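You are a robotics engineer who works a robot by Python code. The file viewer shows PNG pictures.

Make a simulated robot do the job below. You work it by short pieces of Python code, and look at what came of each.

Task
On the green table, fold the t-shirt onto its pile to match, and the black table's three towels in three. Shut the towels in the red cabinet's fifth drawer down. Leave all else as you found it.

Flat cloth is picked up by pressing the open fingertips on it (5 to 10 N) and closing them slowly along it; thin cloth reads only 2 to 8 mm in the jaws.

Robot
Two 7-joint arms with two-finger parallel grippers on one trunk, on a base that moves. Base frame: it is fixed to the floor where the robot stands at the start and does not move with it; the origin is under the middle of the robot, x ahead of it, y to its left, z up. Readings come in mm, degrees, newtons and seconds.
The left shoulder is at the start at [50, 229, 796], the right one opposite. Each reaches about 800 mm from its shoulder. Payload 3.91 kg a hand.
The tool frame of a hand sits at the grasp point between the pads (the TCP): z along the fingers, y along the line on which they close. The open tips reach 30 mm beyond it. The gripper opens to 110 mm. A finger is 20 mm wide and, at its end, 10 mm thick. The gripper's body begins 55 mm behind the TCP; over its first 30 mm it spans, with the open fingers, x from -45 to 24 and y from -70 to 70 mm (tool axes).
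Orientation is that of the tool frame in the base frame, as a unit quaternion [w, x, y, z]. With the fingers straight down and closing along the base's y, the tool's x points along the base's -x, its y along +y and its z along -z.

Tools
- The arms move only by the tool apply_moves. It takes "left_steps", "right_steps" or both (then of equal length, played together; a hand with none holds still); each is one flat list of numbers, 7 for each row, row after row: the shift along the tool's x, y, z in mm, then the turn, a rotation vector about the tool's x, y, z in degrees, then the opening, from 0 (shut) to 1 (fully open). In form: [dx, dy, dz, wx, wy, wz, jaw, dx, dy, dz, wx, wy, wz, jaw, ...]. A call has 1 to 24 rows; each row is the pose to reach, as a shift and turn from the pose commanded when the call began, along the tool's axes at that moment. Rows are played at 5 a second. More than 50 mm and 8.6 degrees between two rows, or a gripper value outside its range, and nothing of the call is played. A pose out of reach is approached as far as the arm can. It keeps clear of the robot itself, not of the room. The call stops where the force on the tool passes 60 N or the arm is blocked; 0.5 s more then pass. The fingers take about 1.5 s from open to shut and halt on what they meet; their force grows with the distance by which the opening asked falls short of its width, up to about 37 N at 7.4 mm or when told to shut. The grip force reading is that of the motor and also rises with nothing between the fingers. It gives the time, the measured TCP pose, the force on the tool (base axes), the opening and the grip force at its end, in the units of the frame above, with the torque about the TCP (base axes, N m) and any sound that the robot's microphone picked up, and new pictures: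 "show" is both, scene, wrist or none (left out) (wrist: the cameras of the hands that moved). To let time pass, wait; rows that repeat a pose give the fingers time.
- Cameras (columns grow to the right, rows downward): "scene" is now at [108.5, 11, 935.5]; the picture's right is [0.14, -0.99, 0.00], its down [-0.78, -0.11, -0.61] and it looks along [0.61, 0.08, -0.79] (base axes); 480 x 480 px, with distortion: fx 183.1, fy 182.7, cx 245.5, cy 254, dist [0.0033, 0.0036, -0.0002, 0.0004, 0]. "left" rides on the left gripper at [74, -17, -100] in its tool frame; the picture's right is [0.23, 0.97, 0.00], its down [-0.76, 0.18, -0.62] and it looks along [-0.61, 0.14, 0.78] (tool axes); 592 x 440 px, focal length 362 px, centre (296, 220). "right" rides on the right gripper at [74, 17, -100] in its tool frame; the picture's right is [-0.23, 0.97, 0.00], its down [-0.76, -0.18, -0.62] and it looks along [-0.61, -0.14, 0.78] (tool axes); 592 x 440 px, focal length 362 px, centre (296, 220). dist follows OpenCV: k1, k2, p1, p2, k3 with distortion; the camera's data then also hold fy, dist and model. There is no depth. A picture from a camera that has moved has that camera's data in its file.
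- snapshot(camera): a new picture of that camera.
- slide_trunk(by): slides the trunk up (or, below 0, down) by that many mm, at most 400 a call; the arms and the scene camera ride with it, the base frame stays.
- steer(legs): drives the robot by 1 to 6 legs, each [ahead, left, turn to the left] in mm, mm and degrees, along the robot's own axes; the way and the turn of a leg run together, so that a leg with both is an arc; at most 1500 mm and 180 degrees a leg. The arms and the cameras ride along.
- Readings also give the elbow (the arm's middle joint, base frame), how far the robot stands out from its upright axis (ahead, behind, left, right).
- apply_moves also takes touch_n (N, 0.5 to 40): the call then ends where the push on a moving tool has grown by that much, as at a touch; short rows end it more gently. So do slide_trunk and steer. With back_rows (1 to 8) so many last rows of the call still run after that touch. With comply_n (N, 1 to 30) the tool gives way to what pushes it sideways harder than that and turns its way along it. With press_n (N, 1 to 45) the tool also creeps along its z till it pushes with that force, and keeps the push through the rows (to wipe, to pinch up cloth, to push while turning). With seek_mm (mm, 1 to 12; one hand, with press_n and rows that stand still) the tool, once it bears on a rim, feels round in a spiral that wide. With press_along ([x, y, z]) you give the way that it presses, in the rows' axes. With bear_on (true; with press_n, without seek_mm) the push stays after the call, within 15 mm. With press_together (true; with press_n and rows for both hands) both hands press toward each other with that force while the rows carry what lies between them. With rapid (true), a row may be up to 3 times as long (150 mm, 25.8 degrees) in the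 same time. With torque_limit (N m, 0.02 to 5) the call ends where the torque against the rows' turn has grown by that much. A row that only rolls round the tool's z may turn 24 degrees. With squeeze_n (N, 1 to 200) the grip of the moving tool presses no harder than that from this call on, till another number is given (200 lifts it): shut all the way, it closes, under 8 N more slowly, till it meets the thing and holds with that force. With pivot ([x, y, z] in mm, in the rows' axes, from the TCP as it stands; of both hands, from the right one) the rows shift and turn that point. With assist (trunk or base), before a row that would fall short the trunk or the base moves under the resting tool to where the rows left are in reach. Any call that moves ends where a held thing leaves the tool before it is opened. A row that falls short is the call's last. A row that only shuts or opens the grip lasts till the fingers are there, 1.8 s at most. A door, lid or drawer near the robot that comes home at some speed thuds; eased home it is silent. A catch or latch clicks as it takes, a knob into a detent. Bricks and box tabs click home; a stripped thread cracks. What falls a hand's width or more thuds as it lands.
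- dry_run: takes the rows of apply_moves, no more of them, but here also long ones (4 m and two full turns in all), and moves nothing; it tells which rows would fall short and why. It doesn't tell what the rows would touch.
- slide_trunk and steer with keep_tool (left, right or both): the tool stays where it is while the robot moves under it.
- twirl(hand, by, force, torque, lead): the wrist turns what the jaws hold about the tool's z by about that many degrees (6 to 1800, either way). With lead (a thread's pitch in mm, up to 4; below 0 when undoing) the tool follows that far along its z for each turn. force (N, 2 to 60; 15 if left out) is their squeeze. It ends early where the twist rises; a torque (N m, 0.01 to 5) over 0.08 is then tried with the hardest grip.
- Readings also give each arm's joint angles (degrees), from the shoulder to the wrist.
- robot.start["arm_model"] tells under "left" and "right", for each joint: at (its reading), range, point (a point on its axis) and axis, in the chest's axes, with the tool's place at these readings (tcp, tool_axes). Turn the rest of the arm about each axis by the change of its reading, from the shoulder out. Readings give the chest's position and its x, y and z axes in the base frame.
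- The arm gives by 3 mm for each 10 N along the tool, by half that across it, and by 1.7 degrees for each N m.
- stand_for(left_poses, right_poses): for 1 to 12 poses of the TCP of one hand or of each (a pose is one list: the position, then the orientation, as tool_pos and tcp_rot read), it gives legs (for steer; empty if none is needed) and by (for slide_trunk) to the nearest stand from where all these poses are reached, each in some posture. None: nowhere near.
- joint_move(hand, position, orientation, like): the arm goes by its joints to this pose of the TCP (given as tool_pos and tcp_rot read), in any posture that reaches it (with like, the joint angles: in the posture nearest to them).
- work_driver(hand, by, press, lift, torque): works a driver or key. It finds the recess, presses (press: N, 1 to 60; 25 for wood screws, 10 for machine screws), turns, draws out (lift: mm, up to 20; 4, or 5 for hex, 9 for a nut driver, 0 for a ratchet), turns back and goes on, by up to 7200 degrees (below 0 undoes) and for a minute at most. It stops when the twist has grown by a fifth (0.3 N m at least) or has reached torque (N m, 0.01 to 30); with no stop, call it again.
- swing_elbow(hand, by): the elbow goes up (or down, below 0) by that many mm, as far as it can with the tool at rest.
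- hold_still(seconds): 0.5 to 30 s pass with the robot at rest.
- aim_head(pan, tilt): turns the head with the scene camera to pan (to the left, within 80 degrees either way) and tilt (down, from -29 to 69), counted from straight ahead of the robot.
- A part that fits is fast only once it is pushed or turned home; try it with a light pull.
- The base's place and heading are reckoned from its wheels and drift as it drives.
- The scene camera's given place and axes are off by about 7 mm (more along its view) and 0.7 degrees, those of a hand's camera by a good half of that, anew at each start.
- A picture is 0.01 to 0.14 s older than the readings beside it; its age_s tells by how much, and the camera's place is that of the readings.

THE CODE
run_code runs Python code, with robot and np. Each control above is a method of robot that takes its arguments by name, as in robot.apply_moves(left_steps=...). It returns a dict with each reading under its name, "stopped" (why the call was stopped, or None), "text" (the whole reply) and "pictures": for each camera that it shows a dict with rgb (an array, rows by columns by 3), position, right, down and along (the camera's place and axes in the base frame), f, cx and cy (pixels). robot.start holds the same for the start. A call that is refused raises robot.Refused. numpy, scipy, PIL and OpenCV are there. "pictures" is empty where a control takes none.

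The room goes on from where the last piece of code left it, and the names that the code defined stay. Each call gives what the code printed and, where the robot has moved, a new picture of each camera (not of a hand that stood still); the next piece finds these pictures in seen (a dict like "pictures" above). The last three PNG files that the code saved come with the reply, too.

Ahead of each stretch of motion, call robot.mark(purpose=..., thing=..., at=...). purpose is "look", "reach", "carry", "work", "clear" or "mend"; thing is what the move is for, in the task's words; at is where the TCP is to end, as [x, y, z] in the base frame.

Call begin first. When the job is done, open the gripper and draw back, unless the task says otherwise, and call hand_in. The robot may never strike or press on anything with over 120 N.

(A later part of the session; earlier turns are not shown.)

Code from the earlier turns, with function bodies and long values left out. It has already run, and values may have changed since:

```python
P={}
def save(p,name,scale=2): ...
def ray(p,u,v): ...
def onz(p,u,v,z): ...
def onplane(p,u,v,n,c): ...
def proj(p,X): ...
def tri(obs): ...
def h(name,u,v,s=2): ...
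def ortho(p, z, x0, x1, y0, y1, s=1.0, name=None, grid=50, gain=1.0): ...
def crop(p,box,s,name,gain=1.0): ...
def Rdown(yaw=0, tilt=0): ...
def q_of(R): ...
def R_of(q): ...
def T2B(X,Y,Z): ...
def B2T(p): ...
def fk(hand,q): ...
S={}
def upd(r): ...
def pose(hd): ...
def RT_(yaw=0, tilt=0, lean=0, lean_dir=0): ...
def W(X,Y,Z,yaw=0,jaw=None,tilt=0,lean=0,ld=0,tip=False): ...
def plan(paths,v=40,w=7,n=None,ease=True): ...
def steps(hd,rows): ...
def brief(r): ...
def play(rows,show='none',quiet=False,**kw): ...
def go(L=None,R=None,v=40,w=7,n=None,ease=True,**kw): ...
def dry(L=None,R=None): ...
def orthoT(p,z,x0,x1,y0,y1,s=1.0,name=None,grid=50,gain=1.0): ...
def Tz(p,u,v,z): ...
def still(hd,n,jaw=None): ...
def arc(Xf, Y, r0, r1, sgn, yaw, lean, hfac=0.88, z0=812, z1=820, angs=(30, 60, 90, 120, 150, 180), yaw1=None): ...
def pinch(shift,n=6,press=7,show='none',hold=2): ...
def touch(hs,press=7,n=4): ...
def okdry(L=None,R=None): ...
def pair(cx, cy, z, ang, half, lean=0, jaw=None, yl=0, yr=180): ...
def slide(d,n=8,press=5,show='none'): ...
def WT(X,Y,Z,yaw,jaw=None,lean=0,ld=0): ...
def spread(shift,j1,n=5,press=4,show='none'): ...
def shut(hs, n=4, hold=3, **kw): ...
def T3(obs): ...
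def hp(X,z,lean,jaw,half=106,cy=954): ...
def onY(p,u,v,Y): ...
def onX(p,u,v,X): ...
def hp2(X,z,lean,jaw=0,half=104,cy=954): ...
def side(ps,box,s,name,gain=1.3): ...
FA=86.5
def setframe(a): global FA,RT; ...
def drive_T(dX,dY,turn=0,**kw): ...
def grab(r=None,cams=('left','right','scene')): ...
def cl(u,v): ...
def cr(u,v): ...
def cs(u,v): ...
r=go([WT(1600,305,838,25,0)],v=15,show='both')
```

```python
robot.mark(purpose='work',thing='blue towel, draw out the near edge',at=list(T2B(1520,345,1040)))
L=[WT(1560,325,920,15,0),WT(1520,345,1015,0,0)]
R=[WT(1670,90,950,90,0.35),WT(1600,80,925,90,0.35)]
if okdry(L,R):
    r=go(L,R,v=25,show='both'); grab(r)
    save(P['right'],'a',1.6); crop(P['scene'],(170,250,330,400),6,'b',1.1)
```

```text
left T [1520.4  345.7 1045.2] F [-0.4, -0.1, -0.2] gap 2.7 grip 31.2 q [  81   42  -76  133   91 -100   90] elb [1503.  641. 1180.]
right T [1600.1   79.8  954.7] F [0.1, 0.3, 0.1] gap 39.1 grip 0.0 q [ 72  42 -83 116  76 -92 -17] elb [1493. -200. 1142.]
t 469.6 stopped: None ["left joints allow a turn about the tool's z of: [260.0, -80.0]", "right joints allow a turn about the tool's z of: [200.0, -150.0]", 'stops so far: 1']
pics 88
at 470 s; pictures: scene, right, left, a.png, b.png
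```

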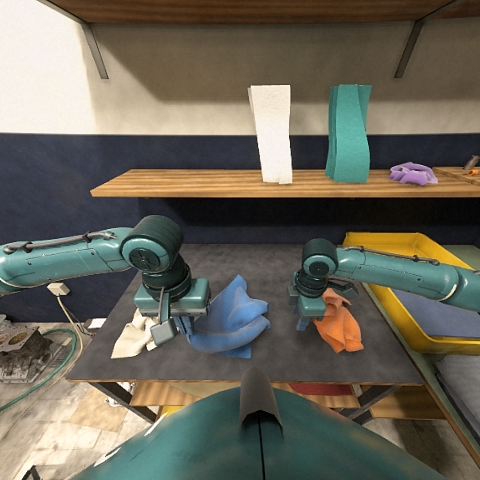

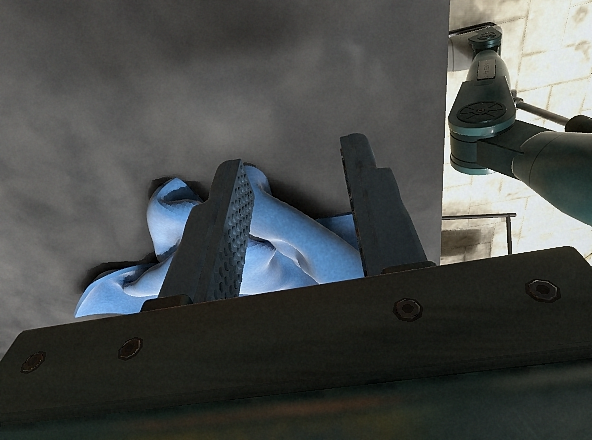

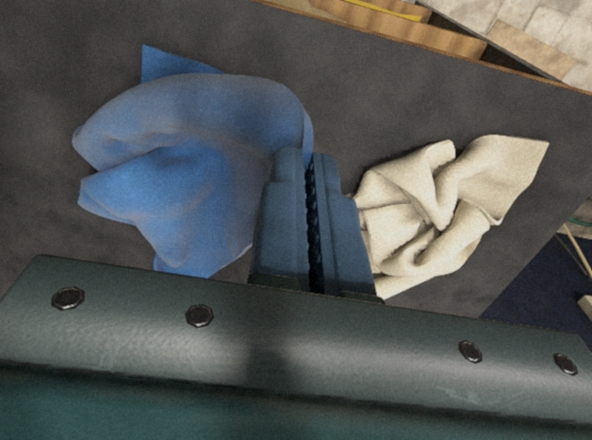

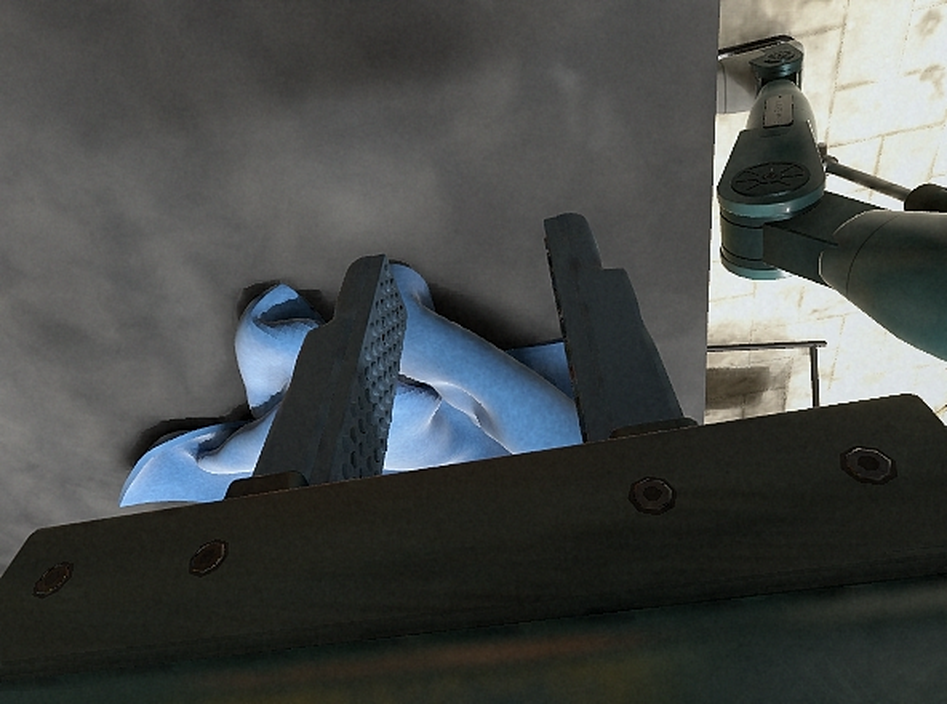

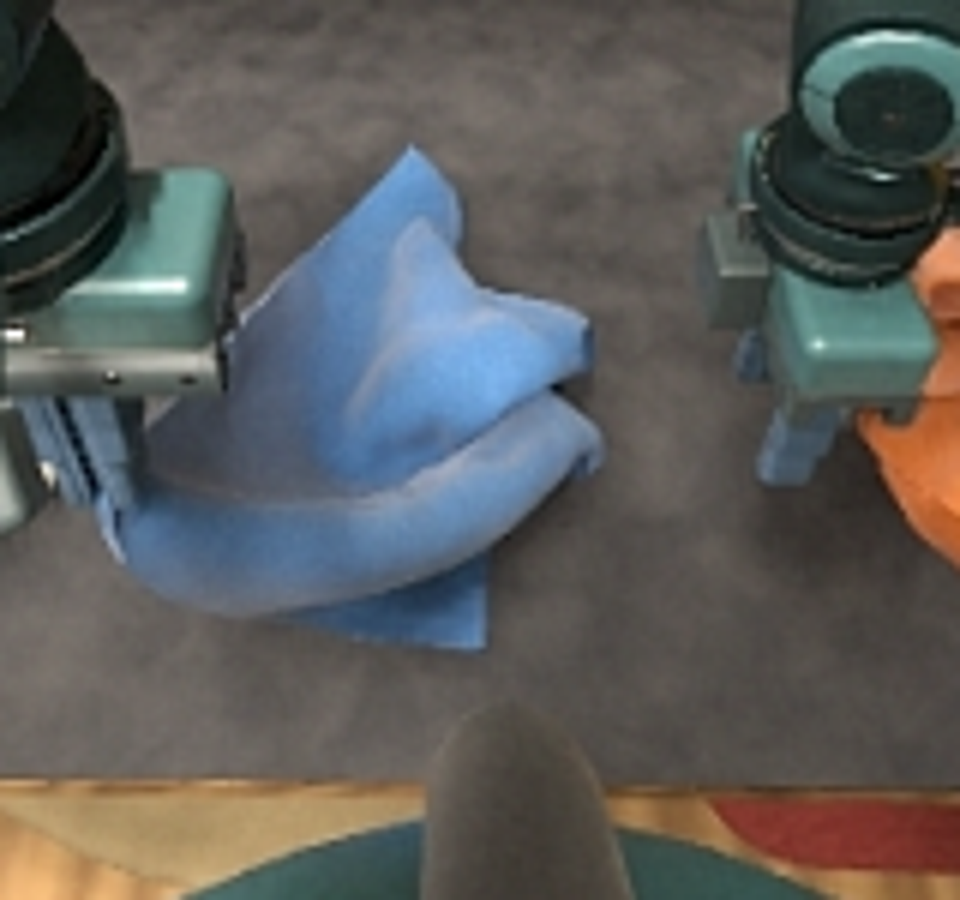

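```python
print(Tz(P['left'],143,44,806),Tz(P['left'],141,82,806),Tz(P['left'],220,70,806),Tz(P['scene'],170+486/6-.5,250+650/6-.5,816),Tz(P['right'],353,214,806),Tz(P['right'],318,219,806))
c=Tz(P['left'],143,44,806)
robot.mark(purpose='reach',thing='blue towel, near right corner',at=list(T2B(c[0]+10,c[1]+12,836)))
R=[WT(c[0]+4,c[1]-15,880,90,0.3),WT(c[0]+8,c[1]+10,840,90,0.3)]
if okdry(None,R):
    r=go(None,R,v=30,show='both'); grab(r)
    orthoT(P['right'],806,c[0]-60,c[0]+120,c[1]-60,c[1]+120,4,'a',10,1.3)
```

```text
[1550.   217.2  806. ] [1583.8  214.4  806. ] [1556.6  284.3  806. ] [1560.7  206.9  816. ] [1578.1  204.   806. ] [1608.6  202.5  806. ]
left T [1520.1  345.7 1045.2] F [-0.2, 0.1, -0.3] gap 2.7 grip 30.9 q [  81   42  -76  133   91 -100   90] elb [1503.  641. 1180.]
right T [1558.4  227.9  870.4] F [0.1, 0.2, 0.2] gap 33.4 grip 0.0 q [ 64  16 -91 103  64 -88  -2] elb [1532.  -72. 1078.]
t 472.1 stopped: None ["right joints allow a turn about the tool's z of: [200.0, -180.0]", 'stops so far: 1']
pics 89
at 472 s; pictures: scene, right, a.png
```

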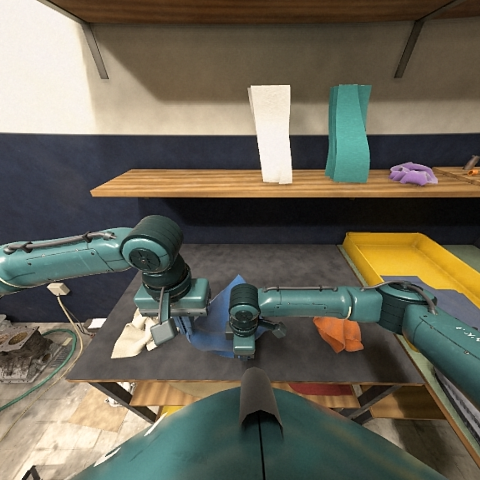

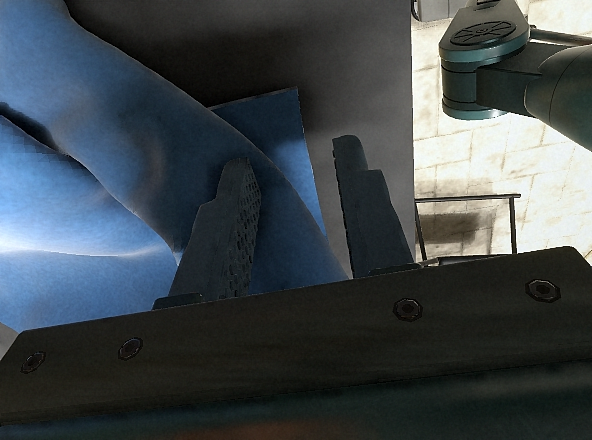

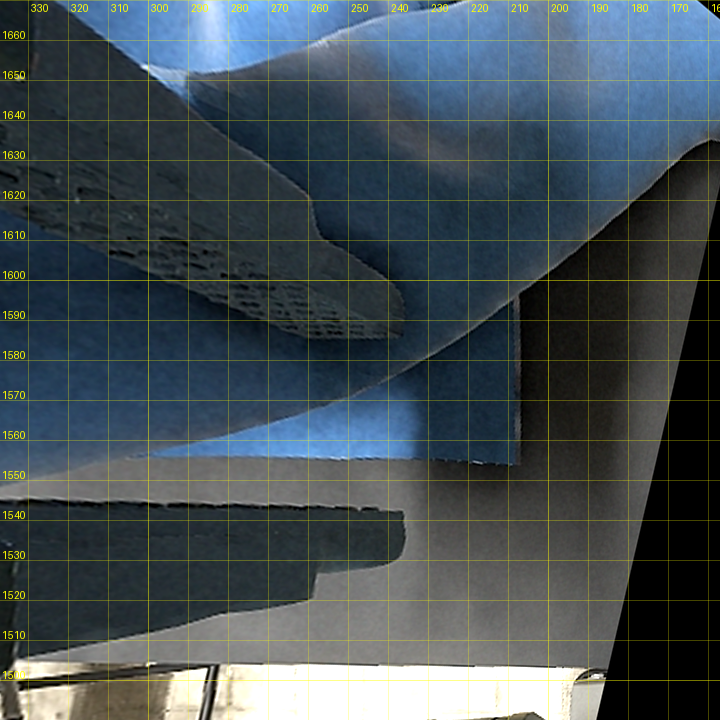

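```python
R=[WT(1545,219,832,90,0.27),WT(1548,218,813,90,0.27),WT(1565,218,809,90,0.27)]
if okdry(None,R):
    r=go(None,R,v=15)
    r=touch(['right'],press=7,n=4); grab(None,('right',)); save(P['right'],'a',1.5)
```

```text
left T [1520.1  345.7 1045.1] F [-0.2, -0.1, -0.4] gap 2.7 grip 30.9 q [  81   42  -76  133   91 -100   90] elb [1503.  641. 1180.]
right T [1565.1  217.   838.9] F [0.1, -0.1, 0.3] gap 30.4 grip 0.0 q [ 62  17 -94 100  62 -84  -4] elb [1527.  -79. 1071.]
t 473.7 stopped: None ["right joints allow a turn about the tool's z of: [210.0, -170.0]", 'stops so far: 1']
left T [1519.9  345.6 1045.1] F [-0.2, 0.0, -0.4] gap 2.7 grip 31.1 q [  81   42  -76  133   91 -100   90] elb [1503.  641. 1180.]
right T [1566.5  217.2  830.5] F [1.2, 0.7, 4.7] gap 27.4 grip 0.9 q [ 61  17 -94  99  60 -83  -4] elb [1524.  -77. 1067.]
t 475.2 stopped: None ["right joints allow a turn about the tool's z of: [210.0, -170.0]", 'stops so far: 1']
pics 90
at 475 s; pictures: scene, right, a.png
```

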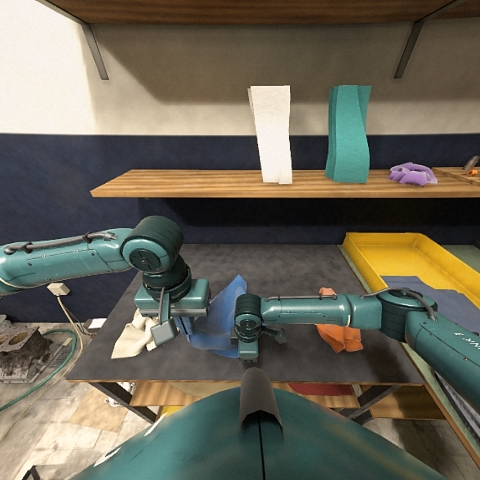

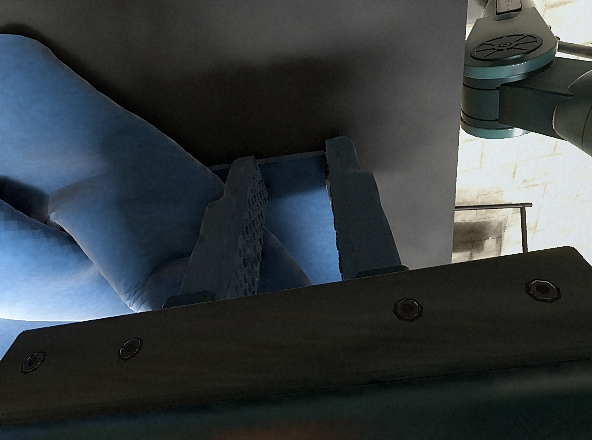

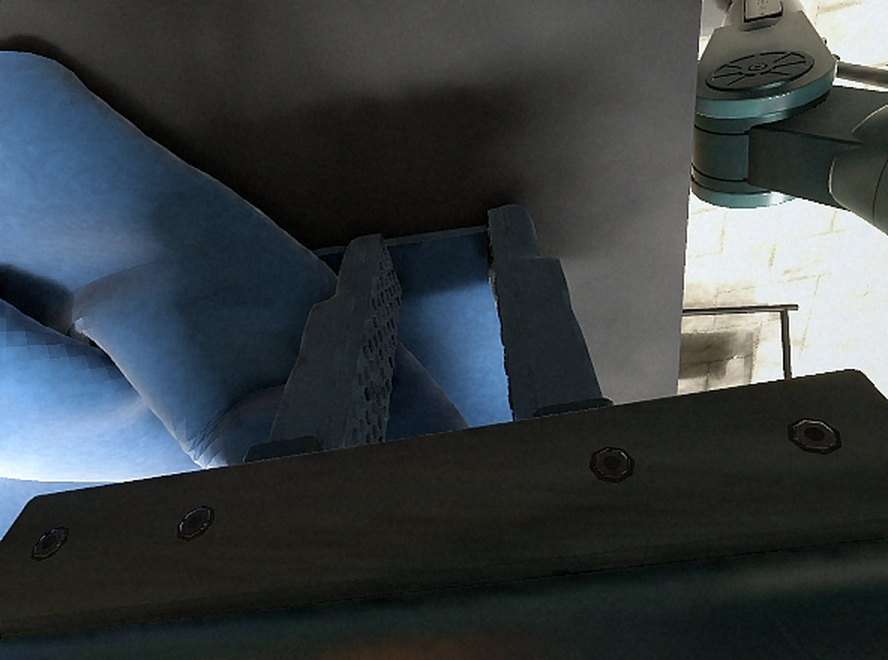

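```python
r=shut(['right'],n=4,hold=2,press_n=8)
robot.mark(purpose='work',thing='blue towel, lift the second corner',at=list(T2B(1545,195,885)))
r=go(None,[WT(1548,200,850,90,0)],v=15,show='both'); grab(r)
```

```text
left T [1519.7  345.5 1045.1] F [-0.3, 0.2, -0.1] gap 2.7 grip 30.9 q [  81   42  -76  133   91 -100   90] elb [1503.  641. 1180.]
right T [1567.3  217.9  830.1] F [-0.8, 2.0, 7.9] gap 0.0 grip 22.8 q [ 61  17 -94  99  60 -83  -4] elb [1524.  -77. 1067.]
t 476.9 stopped: None ["right joints allow a turn about the tool's z of: [210.0, -180.0]", 'stops so far: 1']
left T [1520.2  345.5 1045.2] F [0.0, 0.0, -0.3] gap 2.7 grip 31.0 q [  81   42  -76  133   91 -100   90] elb [1503.  641. 1181.]
right T [1551.7  204.5  861.3] F [0.1, 0.0, -0.1] gap 0.0 grip 22.9 q [ 63  20 -93 107  62 -87  -2] elb [1527.  -93. 1079.]
t 478.2 stopped: stopped in row 4 (right hand): the held thing left the tool; the commanded pose is now the measured one ["right joints allow a turn about the tool's z of: [200.0, -180.0]", 'stops so far: 1', 'stopped in row 4 (right hand): the held thing left the tool; the commanded pose is now the measured one']
pics 91
at 478 s; pictures: scene, right
```

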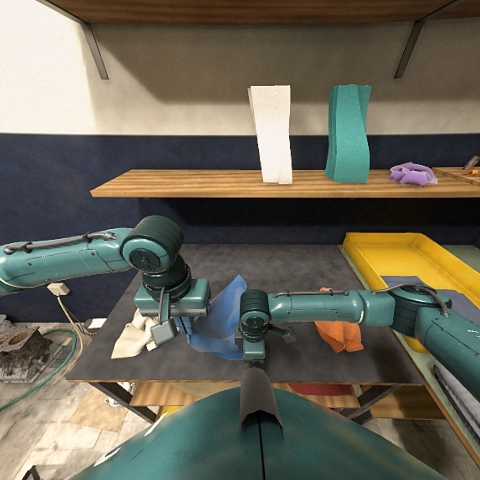

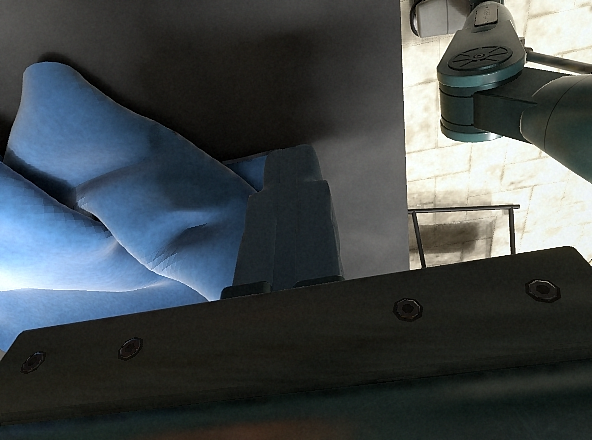

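```python
robot.mark(purpose='mend',thing='blue towel, near right corner',at=list(T2B(1585,215,875)))
L=[WT(1610,345,1010,0,0)]
R=[WT(1570,200,855,90,0.38)]
if okdry(L,R):
    r=go(L,R,v=25,show='both'); grab(r)
    orthoT(P['right'],804,1500,1680,160,340,4,'a',10,1.5)
```

```text
left T [1609.7  345.1 1039.8] F [-0.3, -0.1, -0.3] gap 2.7 grip 31.3 q [  81   38  -76  114   87 -100   75] elb [1514.  626. 1179.]
right T [1570.1  199.7  885.5] F [0.2, 0.4, 0.1] gap 42.6 grip 0.1 q [ 66  21 -90 106  66 -88  -4] elb [1531.  -99. 1092.]
t 480.3 stopped: None ["left joints allow a turn about the tool's z of: [240.0, -100.0]", "right joints allow a turn about the tool's z of: [190.0, -170.0]", 'stops so far: 1']
pics 92
at 480 s; pictures: scene, right, left, a.png
```

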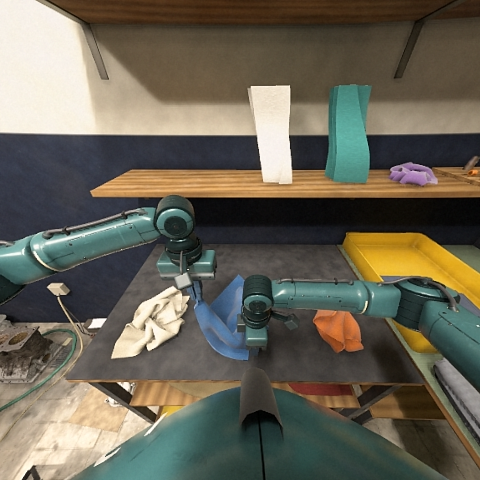

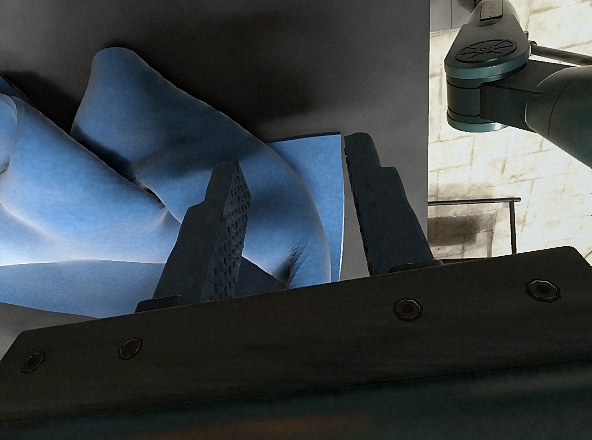

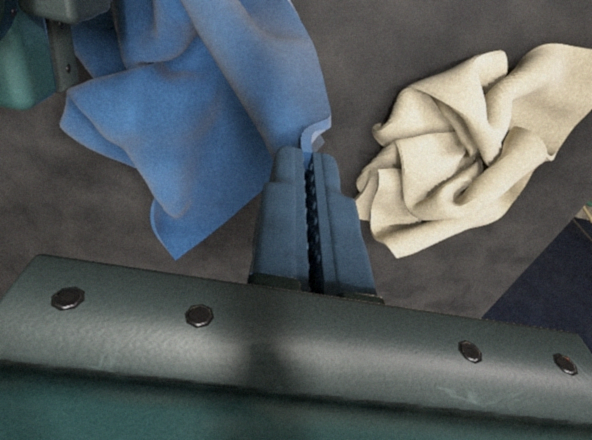

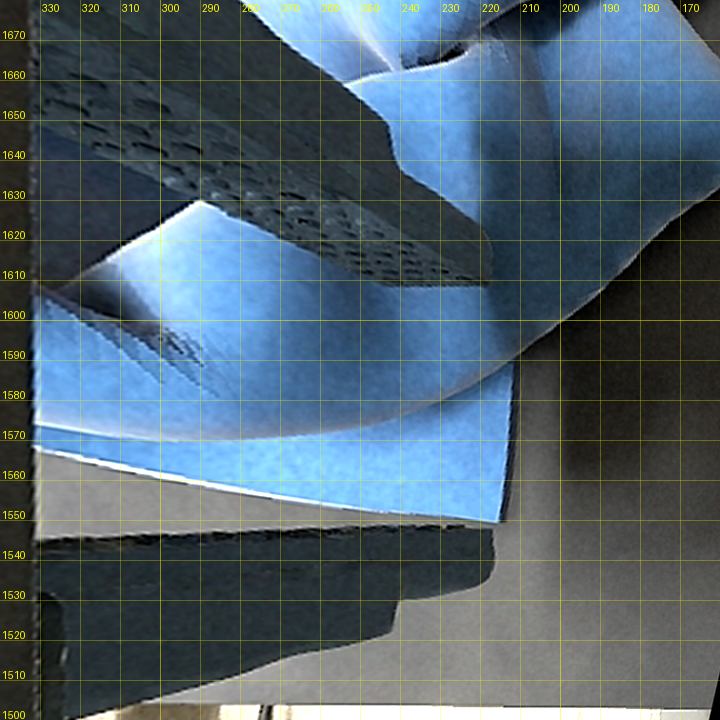

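```python
R=[WT(1540,225,850,30,0.4),WT(1542,247,822,0,0.4),WT(1550,247,811,0,0.4),WT(1560,247,809,0,0.4)]
if okdry(None,R):
    r=go(None,R,v=20)
    r=touch(['right'],press=8,n=5); grab(None,('right',)); save(P['right'],'a',1.5)
```

```text
left T [1609.7  345.1 1039.9] F [-0.4, -0.1, -0.3] gap 2.7 grip 31.1 q [  81   38  -77  114   87 -100   75] elb [1514.  626. 1179.]
right T [1559.9  247.1  837.9] F [0.1, 0.1, 0.1] gap 42.6 grip 0.0 q [ 50  11 -81  96  51 -95  81] elb [1497.  -46. 1018.]
t 483.9 stopped: None ["right joints allow a turn about the tool's z of: [120.0, -270.0]", 'stops so far: 1']
left T [1609.3  344.9 1040. ] F [-0.8, -0.3, -0.2] gap 2.7 grip 31.3 q [  81   38  -77  114   87 -100   75] elb [1514.  626. 1179.]
right T [1560.4  246.7  830.2] F [1.5, -1.3, 8.3] gap 42.6 grip 0.4 q [ 49  11 -81  95  50 -94  80] elb [1495.  -46. 1015.]
t 485.1 stopped: None ["right joints allow a turn about the tool's z of: [120.0, -270.0]", 'stops so far: 1']
pics 93
at 485 s; pictures: scene, right, a.png
```

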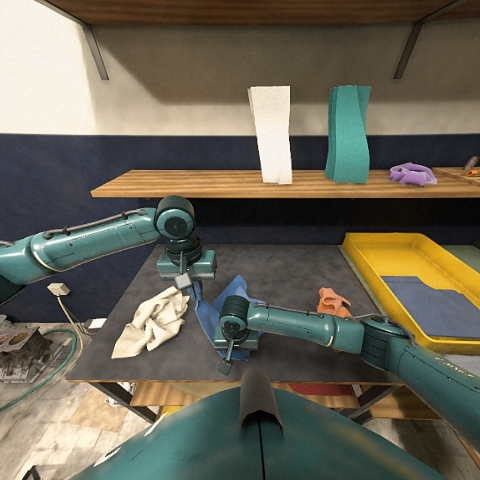

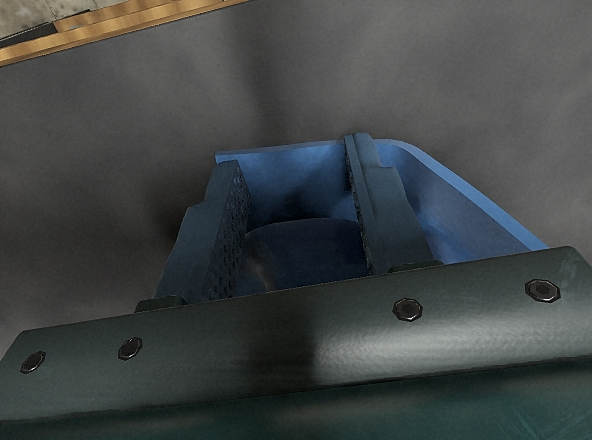

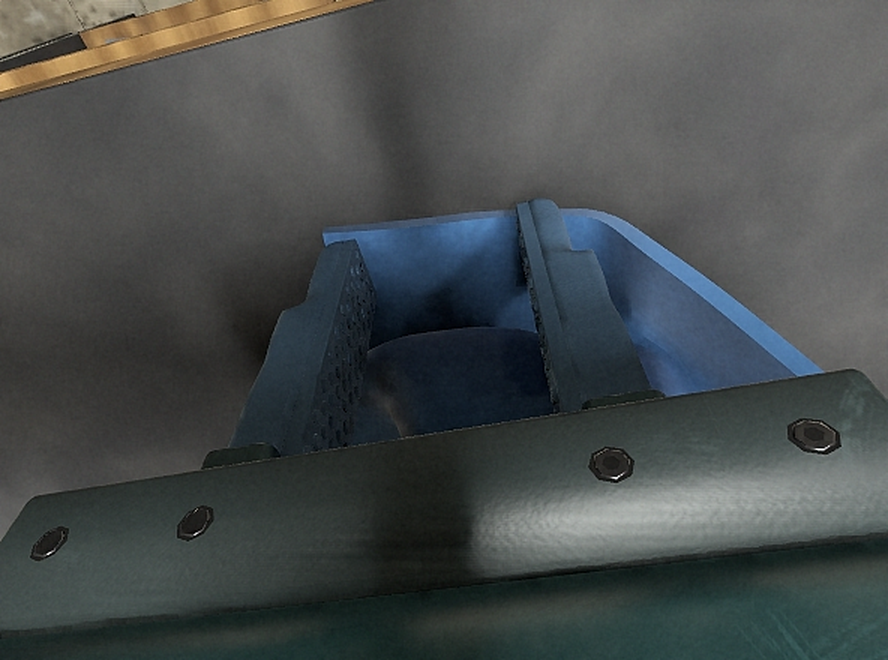

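```python
r=shut(['right'],n=8,hold=2,press_n=8,show='both'); grab(r); save(P['right'],'a',1.5)
```

```text
left T [1609.6  345.1 1039.8] F [-0.4, -0.3, -0.5] gap 2.7 grip 31.5 q [  81   38  -77  114   87 -100   75] elb [1514.  626. 1179.]
right T [1560.6  247.5  830.2] F [0.1, 0.2, 7.4] gap 6.8 grip 5.6 q [ 49  11 -81  96  50 -93  80] elb [1495.  -47. 1015.]
t 487.6 stopped: None ["right joints allow a turn about the tool's z of: [120.0, -270.0]", 'stops so far: 1']
pics 94
at 488 s; pictures: scene, right, a.png
```

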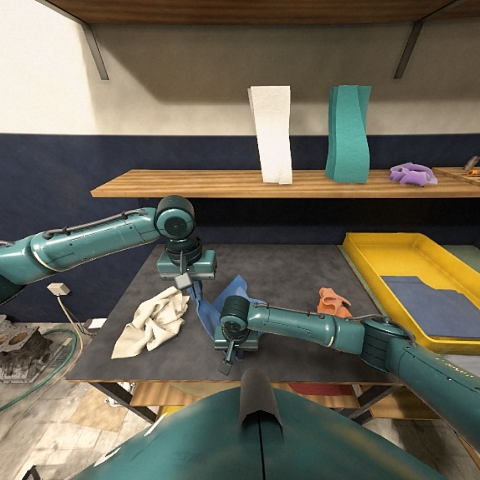

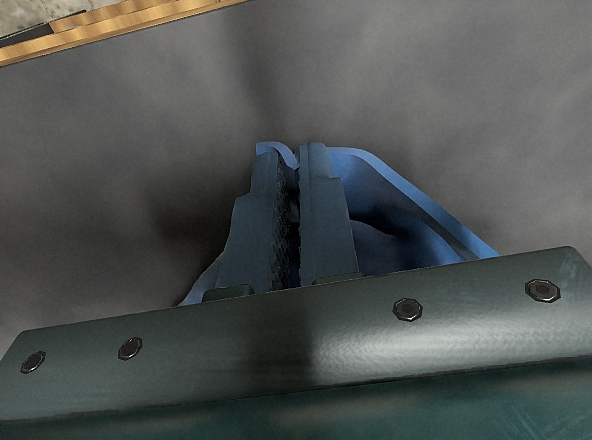

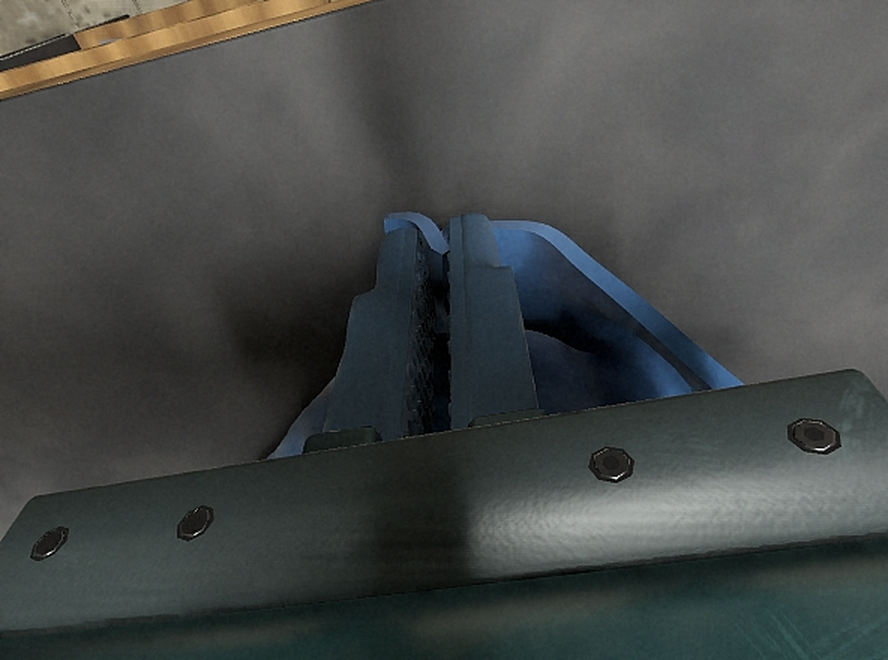

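```python
robot.mark(purpose='work',thing='blue towel, spread by two corners',at=list(T2B(1540,110,1080)))
L=[WT(1600,348,1020,0,0),WT(1570,352,1040,0,0,lean=8),WT(1545,355,1060,0,0,lean=15)]
R=[WT(1552,225,860,0,0),WT(1545,150,970,0,0,lean=8),WT(1545,115,1060,0,0,lean=15)]
if okdry(L,R):
    r=go(L,R,v=28,show='both'); grab(r)
    crop(P['scene'],(150,200,350,400),4.5,'b',1.1)
```

```text
left T [1538.2  354.9 1088.9] F [-0.6, 0.0, -0.6] gap 2.7 grip 30.9 q [  91   44  -76  138   86 -100   93] elb [1497.  651. 1222.]
right T [1536.9  116.7 1086.5] F [-0.1, 0.4, -0.2] gap 4.2 grip 36.6 q [ 94  37 -80 136  87 -99  98] elb [1519. -179. 1233.]
t 490.6 stopped: None ["left joints allow a turn about the tool's z of: [260.0, -80.0]", "right joints allow a turn about the tool's z of: [70.0, -270.0]", 'stops so far: 1']
pics 95
at 491 s; pictures: scene, right, left, b.png
```

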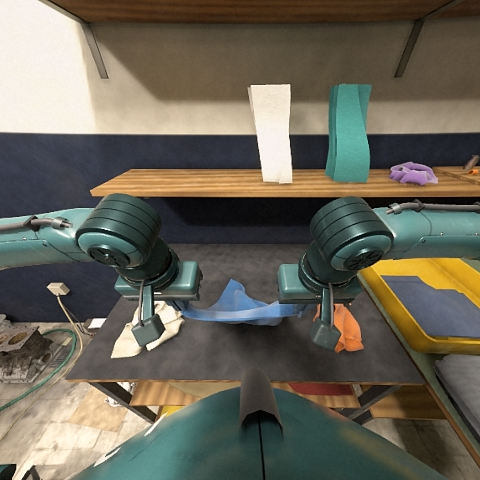

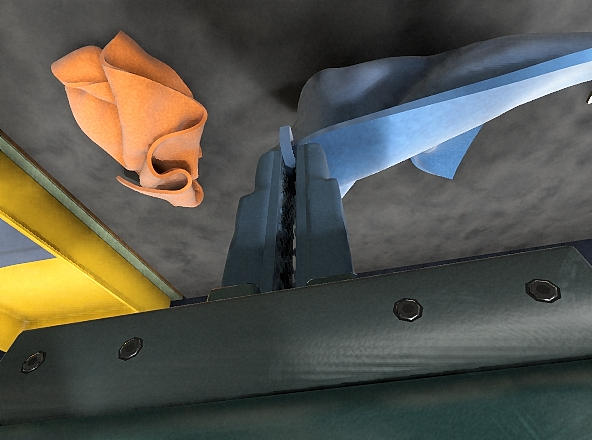

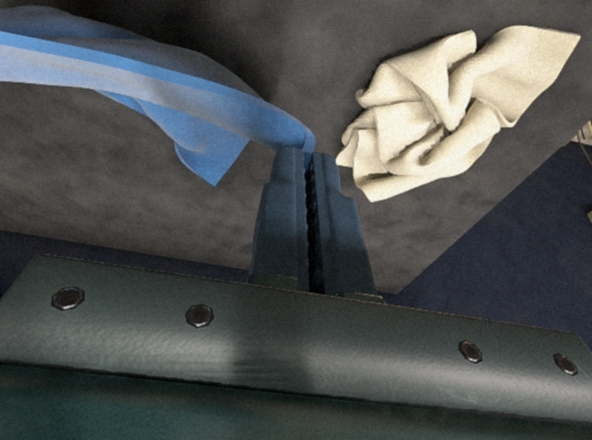

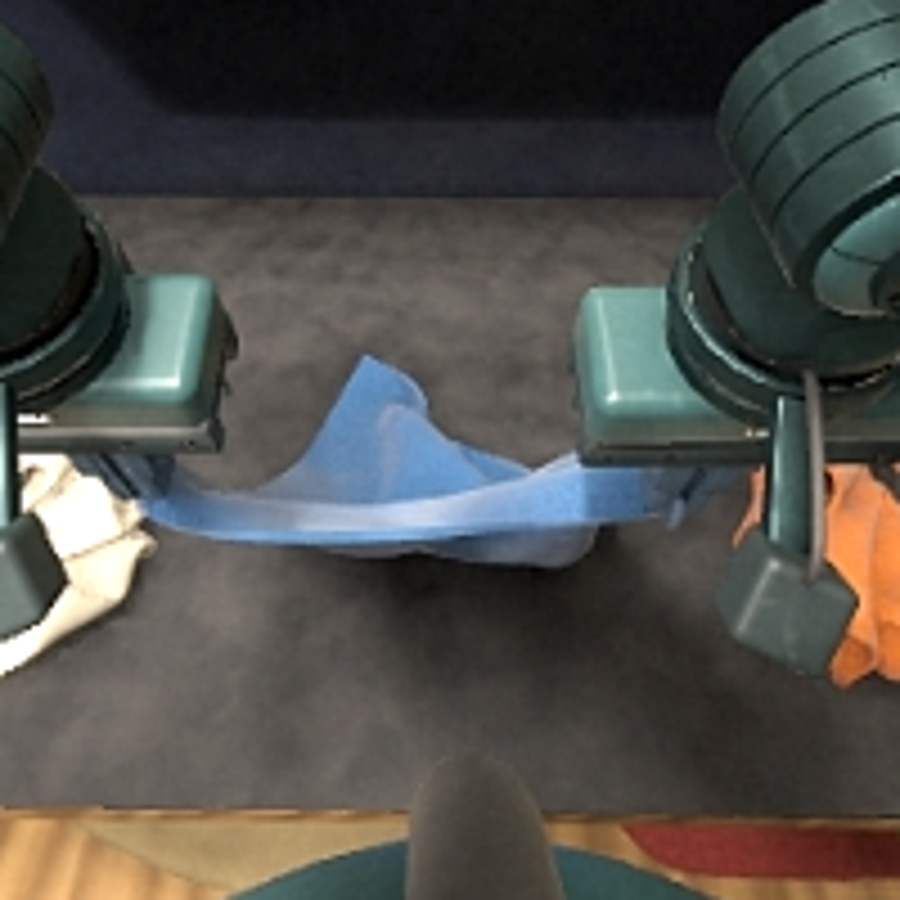

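```python
print(Tz(P['left'],216,185,805),Tz(P['right'],453,179,805))
def tp(X,z,lean,cy=235,half=123,jaw=0,yl=0,yr=0,dx=0): return (WT(X+dx,cy+half,z,yl,jaw,lean=lean),WT(X-dx,cy-half,z,yr,jaw,lean=lean))
def LR(seq): return [s[0] for s in seq],[s[1] for s in seq]
for X,z,ln in((1560,1200,35),(1540,1200,30),(1560,1270,45),(1600,1270,50),(1520,1200,25),(1490,1200,20)):
    print(X,z,ln,okdry(*LR([tp(X,z,ln)])))
```

```text
[1868.8  288.5  805. ] [1877.6  291.8  805. ]
1560 1200 35 True
1540 1200 30 True
1560 1270 45 True
1600 1270 50 True
1520 1200 25 True
1490 1200 20 True
at 492 s; pictures: scene
```

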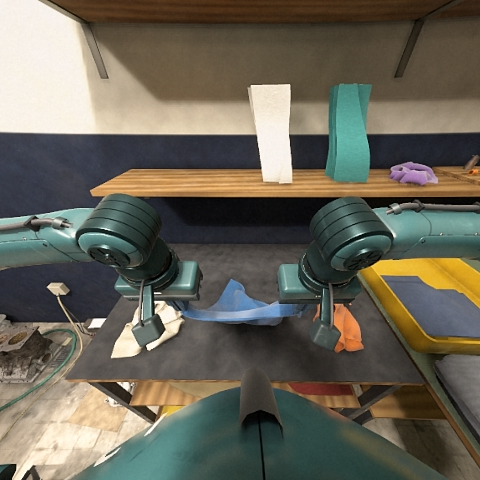

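```python
print(T3([(P['left'],216,185),(P['right'],453,179),(P['scene'],150+365/4.5-.5,200+355/4.5-.5)]))
seq=[tp(1560,1180,32),tp(1580,1325,52)]
for s in ([tp(1560,1180,32),tp(1530,1325,42)],[tp(1560,1180,32),tp(1500,1325,36)]): print(okdry(*LR(s)))
if okdry(*LR(seq)):
    r=go(*LR(seq),v=35,show='both'); grab(r)
    save(P['scene'],'a',2)
```

```text
(array([1876.,  288.,  807.]), [5.6, 3.2, 6.6])
right hand would fall short: row 2 (row 2: the arm would meet the robot's body; short by 55.0 mm and 3.0 degrees; the last pose is in reach with the trunk moved by -150.0 mm; with assist the robot looks for a place from which the rows are in reach)
False
right hand would fall short: row 2 (row 2: the arm would meet the robot's body; short by 71.0 mm and 2.0 degrees; the last pose is in reach with the trunk moved by -150.0 mm; with assist the robot looks for a place from which the rows are in reach)
False
right hand would fall short: row 2 (row 2: the arm would meet the robot's body; short by 9.0 mm and 1.0 degrees; the last pose is in reach with the trunk moved by -50.0 mm; with assist the robot looks for a place from which the rows are in reach)
at 492 s; pictures: scene
```

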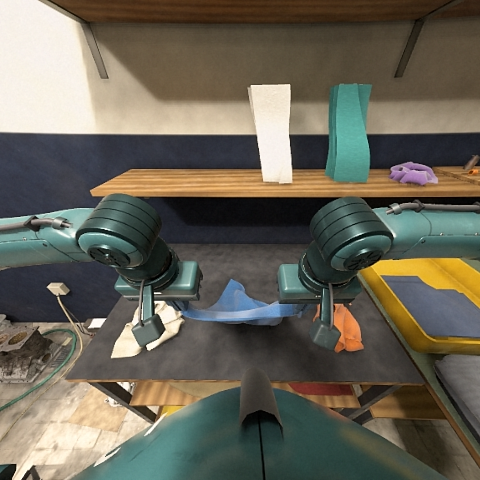

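```python
seq=[tp(1560,1170,32),tp(1580,1280,50)]
if okdry(*LR(seq)):
    r=go(*LR(seq),v=35)
    r=upd(robot.slide_trunk(by=62)); brief(r); grab()
    save(P['scene'],'a',2)
```

```text
left T [1556.9  357.6 1299.5] F [-1.3, 0.0, -2.1] gap 2.7 grip 31.6 q [ 130   44  -75  134   90 -101   90] elb [1439.  651. 1368.]
right T [1556.2  111.3 1299.4] F [-0.6, 0.4, -0.6] gap 4.2 grip 37.7 q [132  39 -78 133  90 -99  93] elb [1447. -186. 1386.]
t 493.6 stopped: None ["left joints allow a turn about the tool's z of: [260.0, -80.0]", "right joints allow a turn about the tool's z of: [80.0, -260.0]", 'stops so far: 1']
left T [1556.7  357.6 1360.9] F [-1.5, 0.1, -2.1] gap 2.7 grip 31.0 q [ 130   44  -75  134   90 -101   90] elb [1440.  651. 1430.]
right T [1555.9  110.8 1360.8] F [-0.4, 0.3, -0.6] gap 4.2 grip 37.2 q [132  39 -78 133  90 -99  93] elb [1446. -187. 1448.]
t 495.0 stopped: None ['stops so far: 1']
pics 96
at 496 s; pictures: scene, right, left, a.png
```

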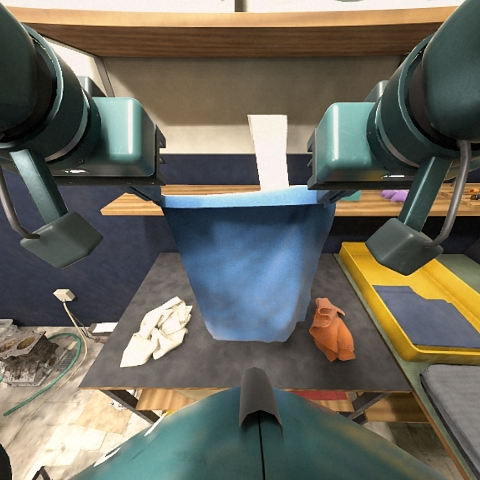

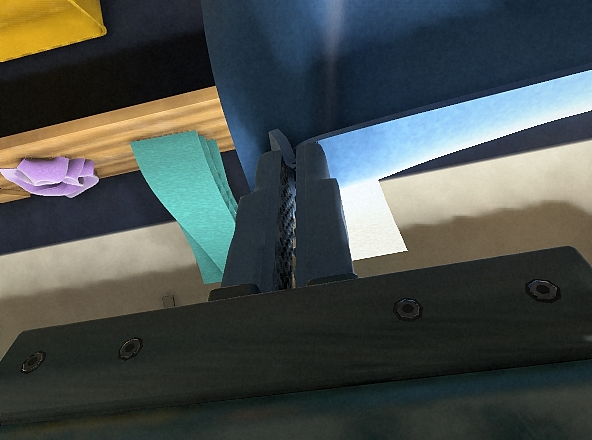

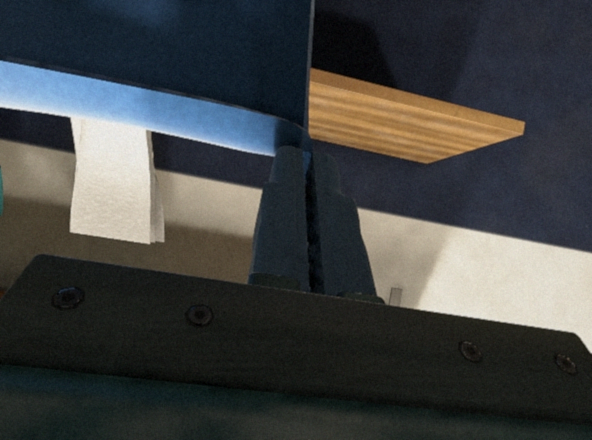

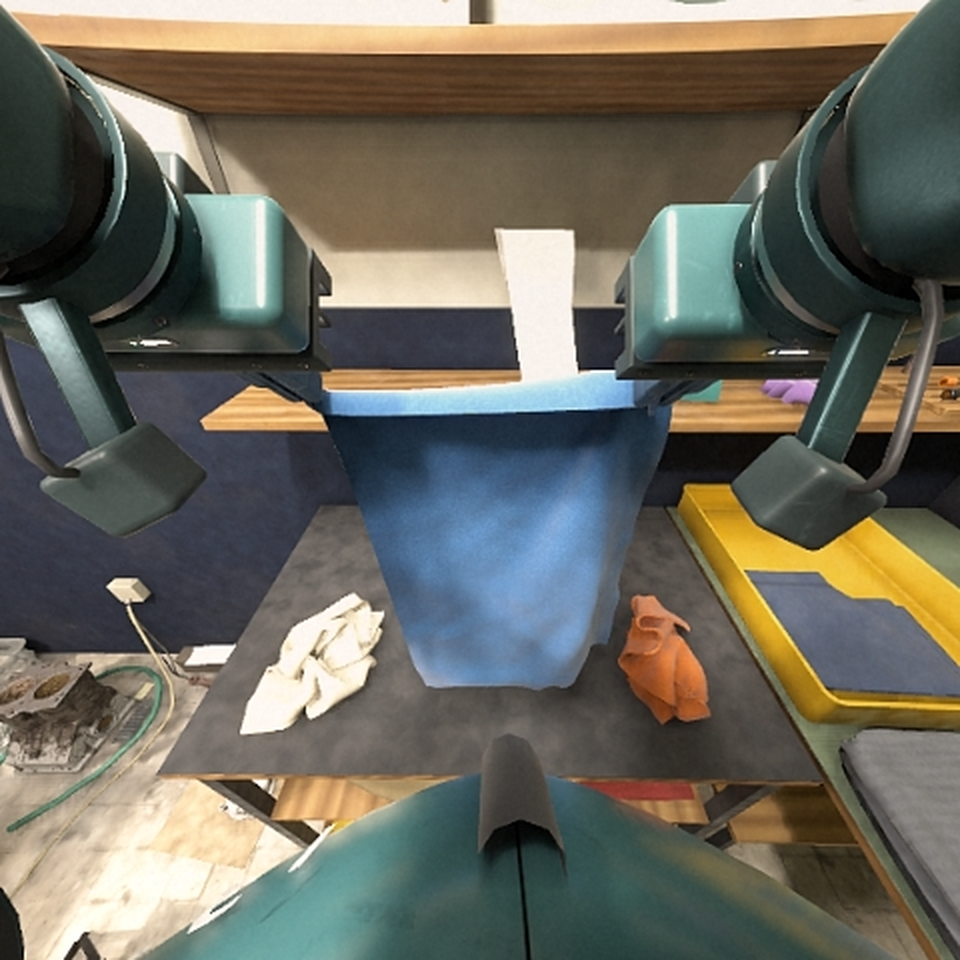

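```python
p=P['scene']
for u,v in((213,343),(285,343),(304,321)):
    print(Tz(p,u,v,812),onX(p,u,v,1600))
crop(p,(180,270,330,365),6.5,'a',1.6)
```

```text
[1635.5  331.8  812. ] [1600.  319.  885.]
[1635.6   86.7  812. ] [1600.  102.  885.]
[1718.5    1.2  812. ] [1600.   69. 1003.]
at 496 s; pictures: a.png
```

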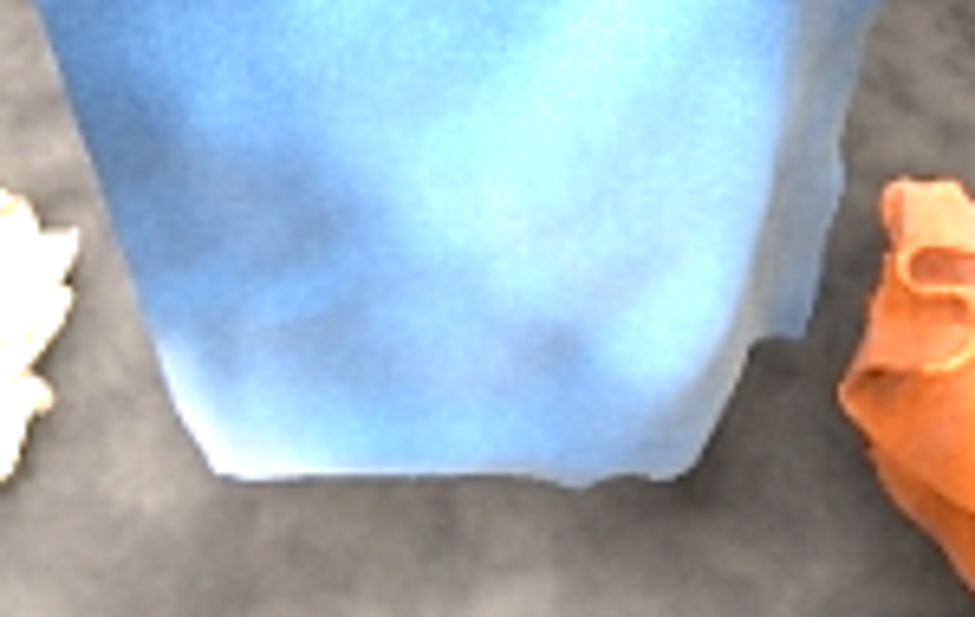

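```python
setframe(-3.5)
print(B2T(list(S['robot x, y, heading'][:2])+[0]), S['robot x, y, heading'][2]-FA)
robot.mark(purpose='carry',thing='blue towel, to the green table',at=list(T2B(175,930,1360)))
r=drive_T(45,-415,-90.1); grab(r)
save(P['scene'],'a',2)
```

```text
[-220.8 1207.3    0. ] 90.1
left T [  32.4 1363.5 1360.9] F [-1.3, 2.0, -1.6] gap 0.0 grip 14.9 q [ 130   44  -75  134   90 -101   90] elb [-258. 1485. 1430.]
right T [ 207.3 1190.  1360.7] F [0.3, 0.7, -0.9] gap 4.2 grip 37.5 q [ 132   38  -78  132   90 -100   94] elb [ 342.  901. 1449.]
t 499.6 stopped: stopped in leg 1: the held thing left the tool; the commanded pose is now the measured one ['stops so far: 1', 'stopped in leg 1: the held thing left the tool; the commanded pose is now the measured one']
base [-112.4 1019.1 1275.7] heading 45.1 [380.0, 300.0, 500.0, 470.0]
pics 97
at 500 s; pictures: scene, right, left, a.png
```

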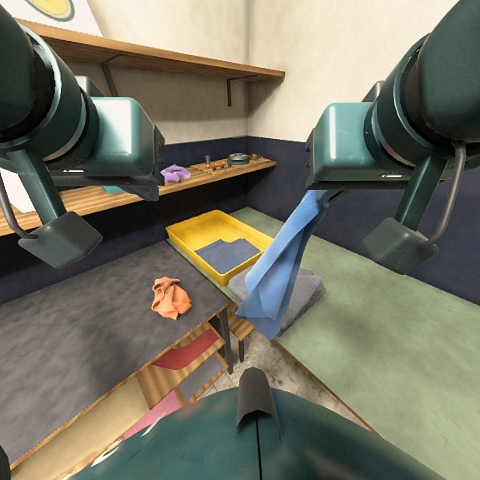

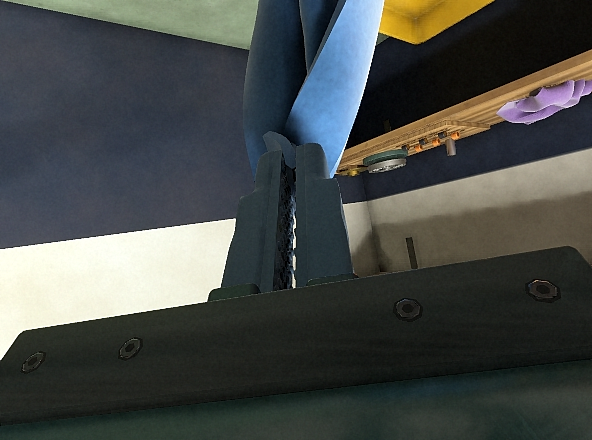

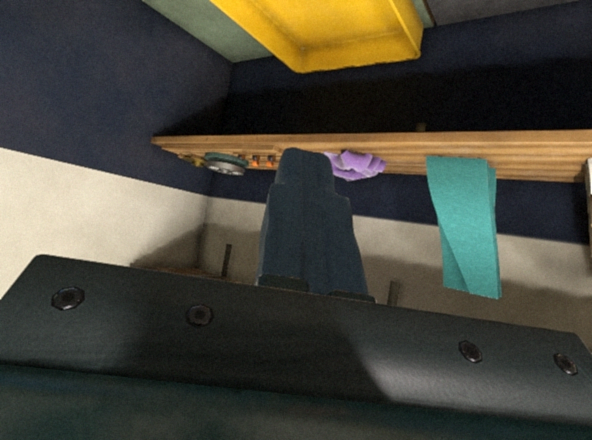

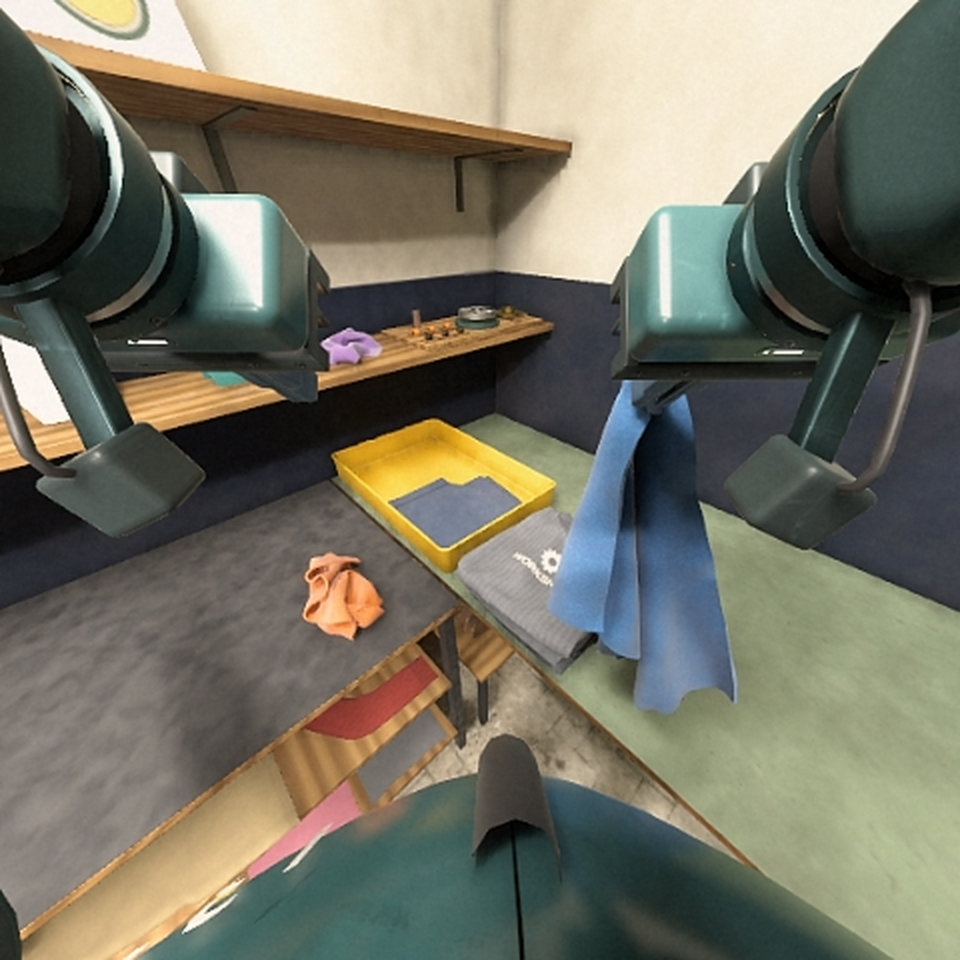

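```python
robot.mark(purpose='carry',thing='blue towel, to the green table',at=list(T2B(175,680,1360)))
r=drive_T(-75,-229,-45.1)
r=upd(robot.hold_still(seconds=1.5)); grab()
save(P['scene'],'a',2)
```

```text
left T [ 158.5  930.7 1361.4] F [0.2, 1.9, -1.9] gap 0.0 grip 14.5 q [ 130   44  -75  134   90 -101   90] elb [  41. 1224. 1430.]
right T [ 158.2  683.7 1360.8] F [0.1, 0.0, -0.7] gap 4.2 grip 36.9 q [ 132   38  -78  132   90 -100   94] elb [  50.  387. 1449.]
t 503.5 stopped: None ['stops so far: 1']
base [-189.7  792.9 1275.7] heading 0.10000000000000009 [380.0, 300.0, 500.0, 470.0]
pics 98
at 506 s; pictures: scene, right, left, a.png
```

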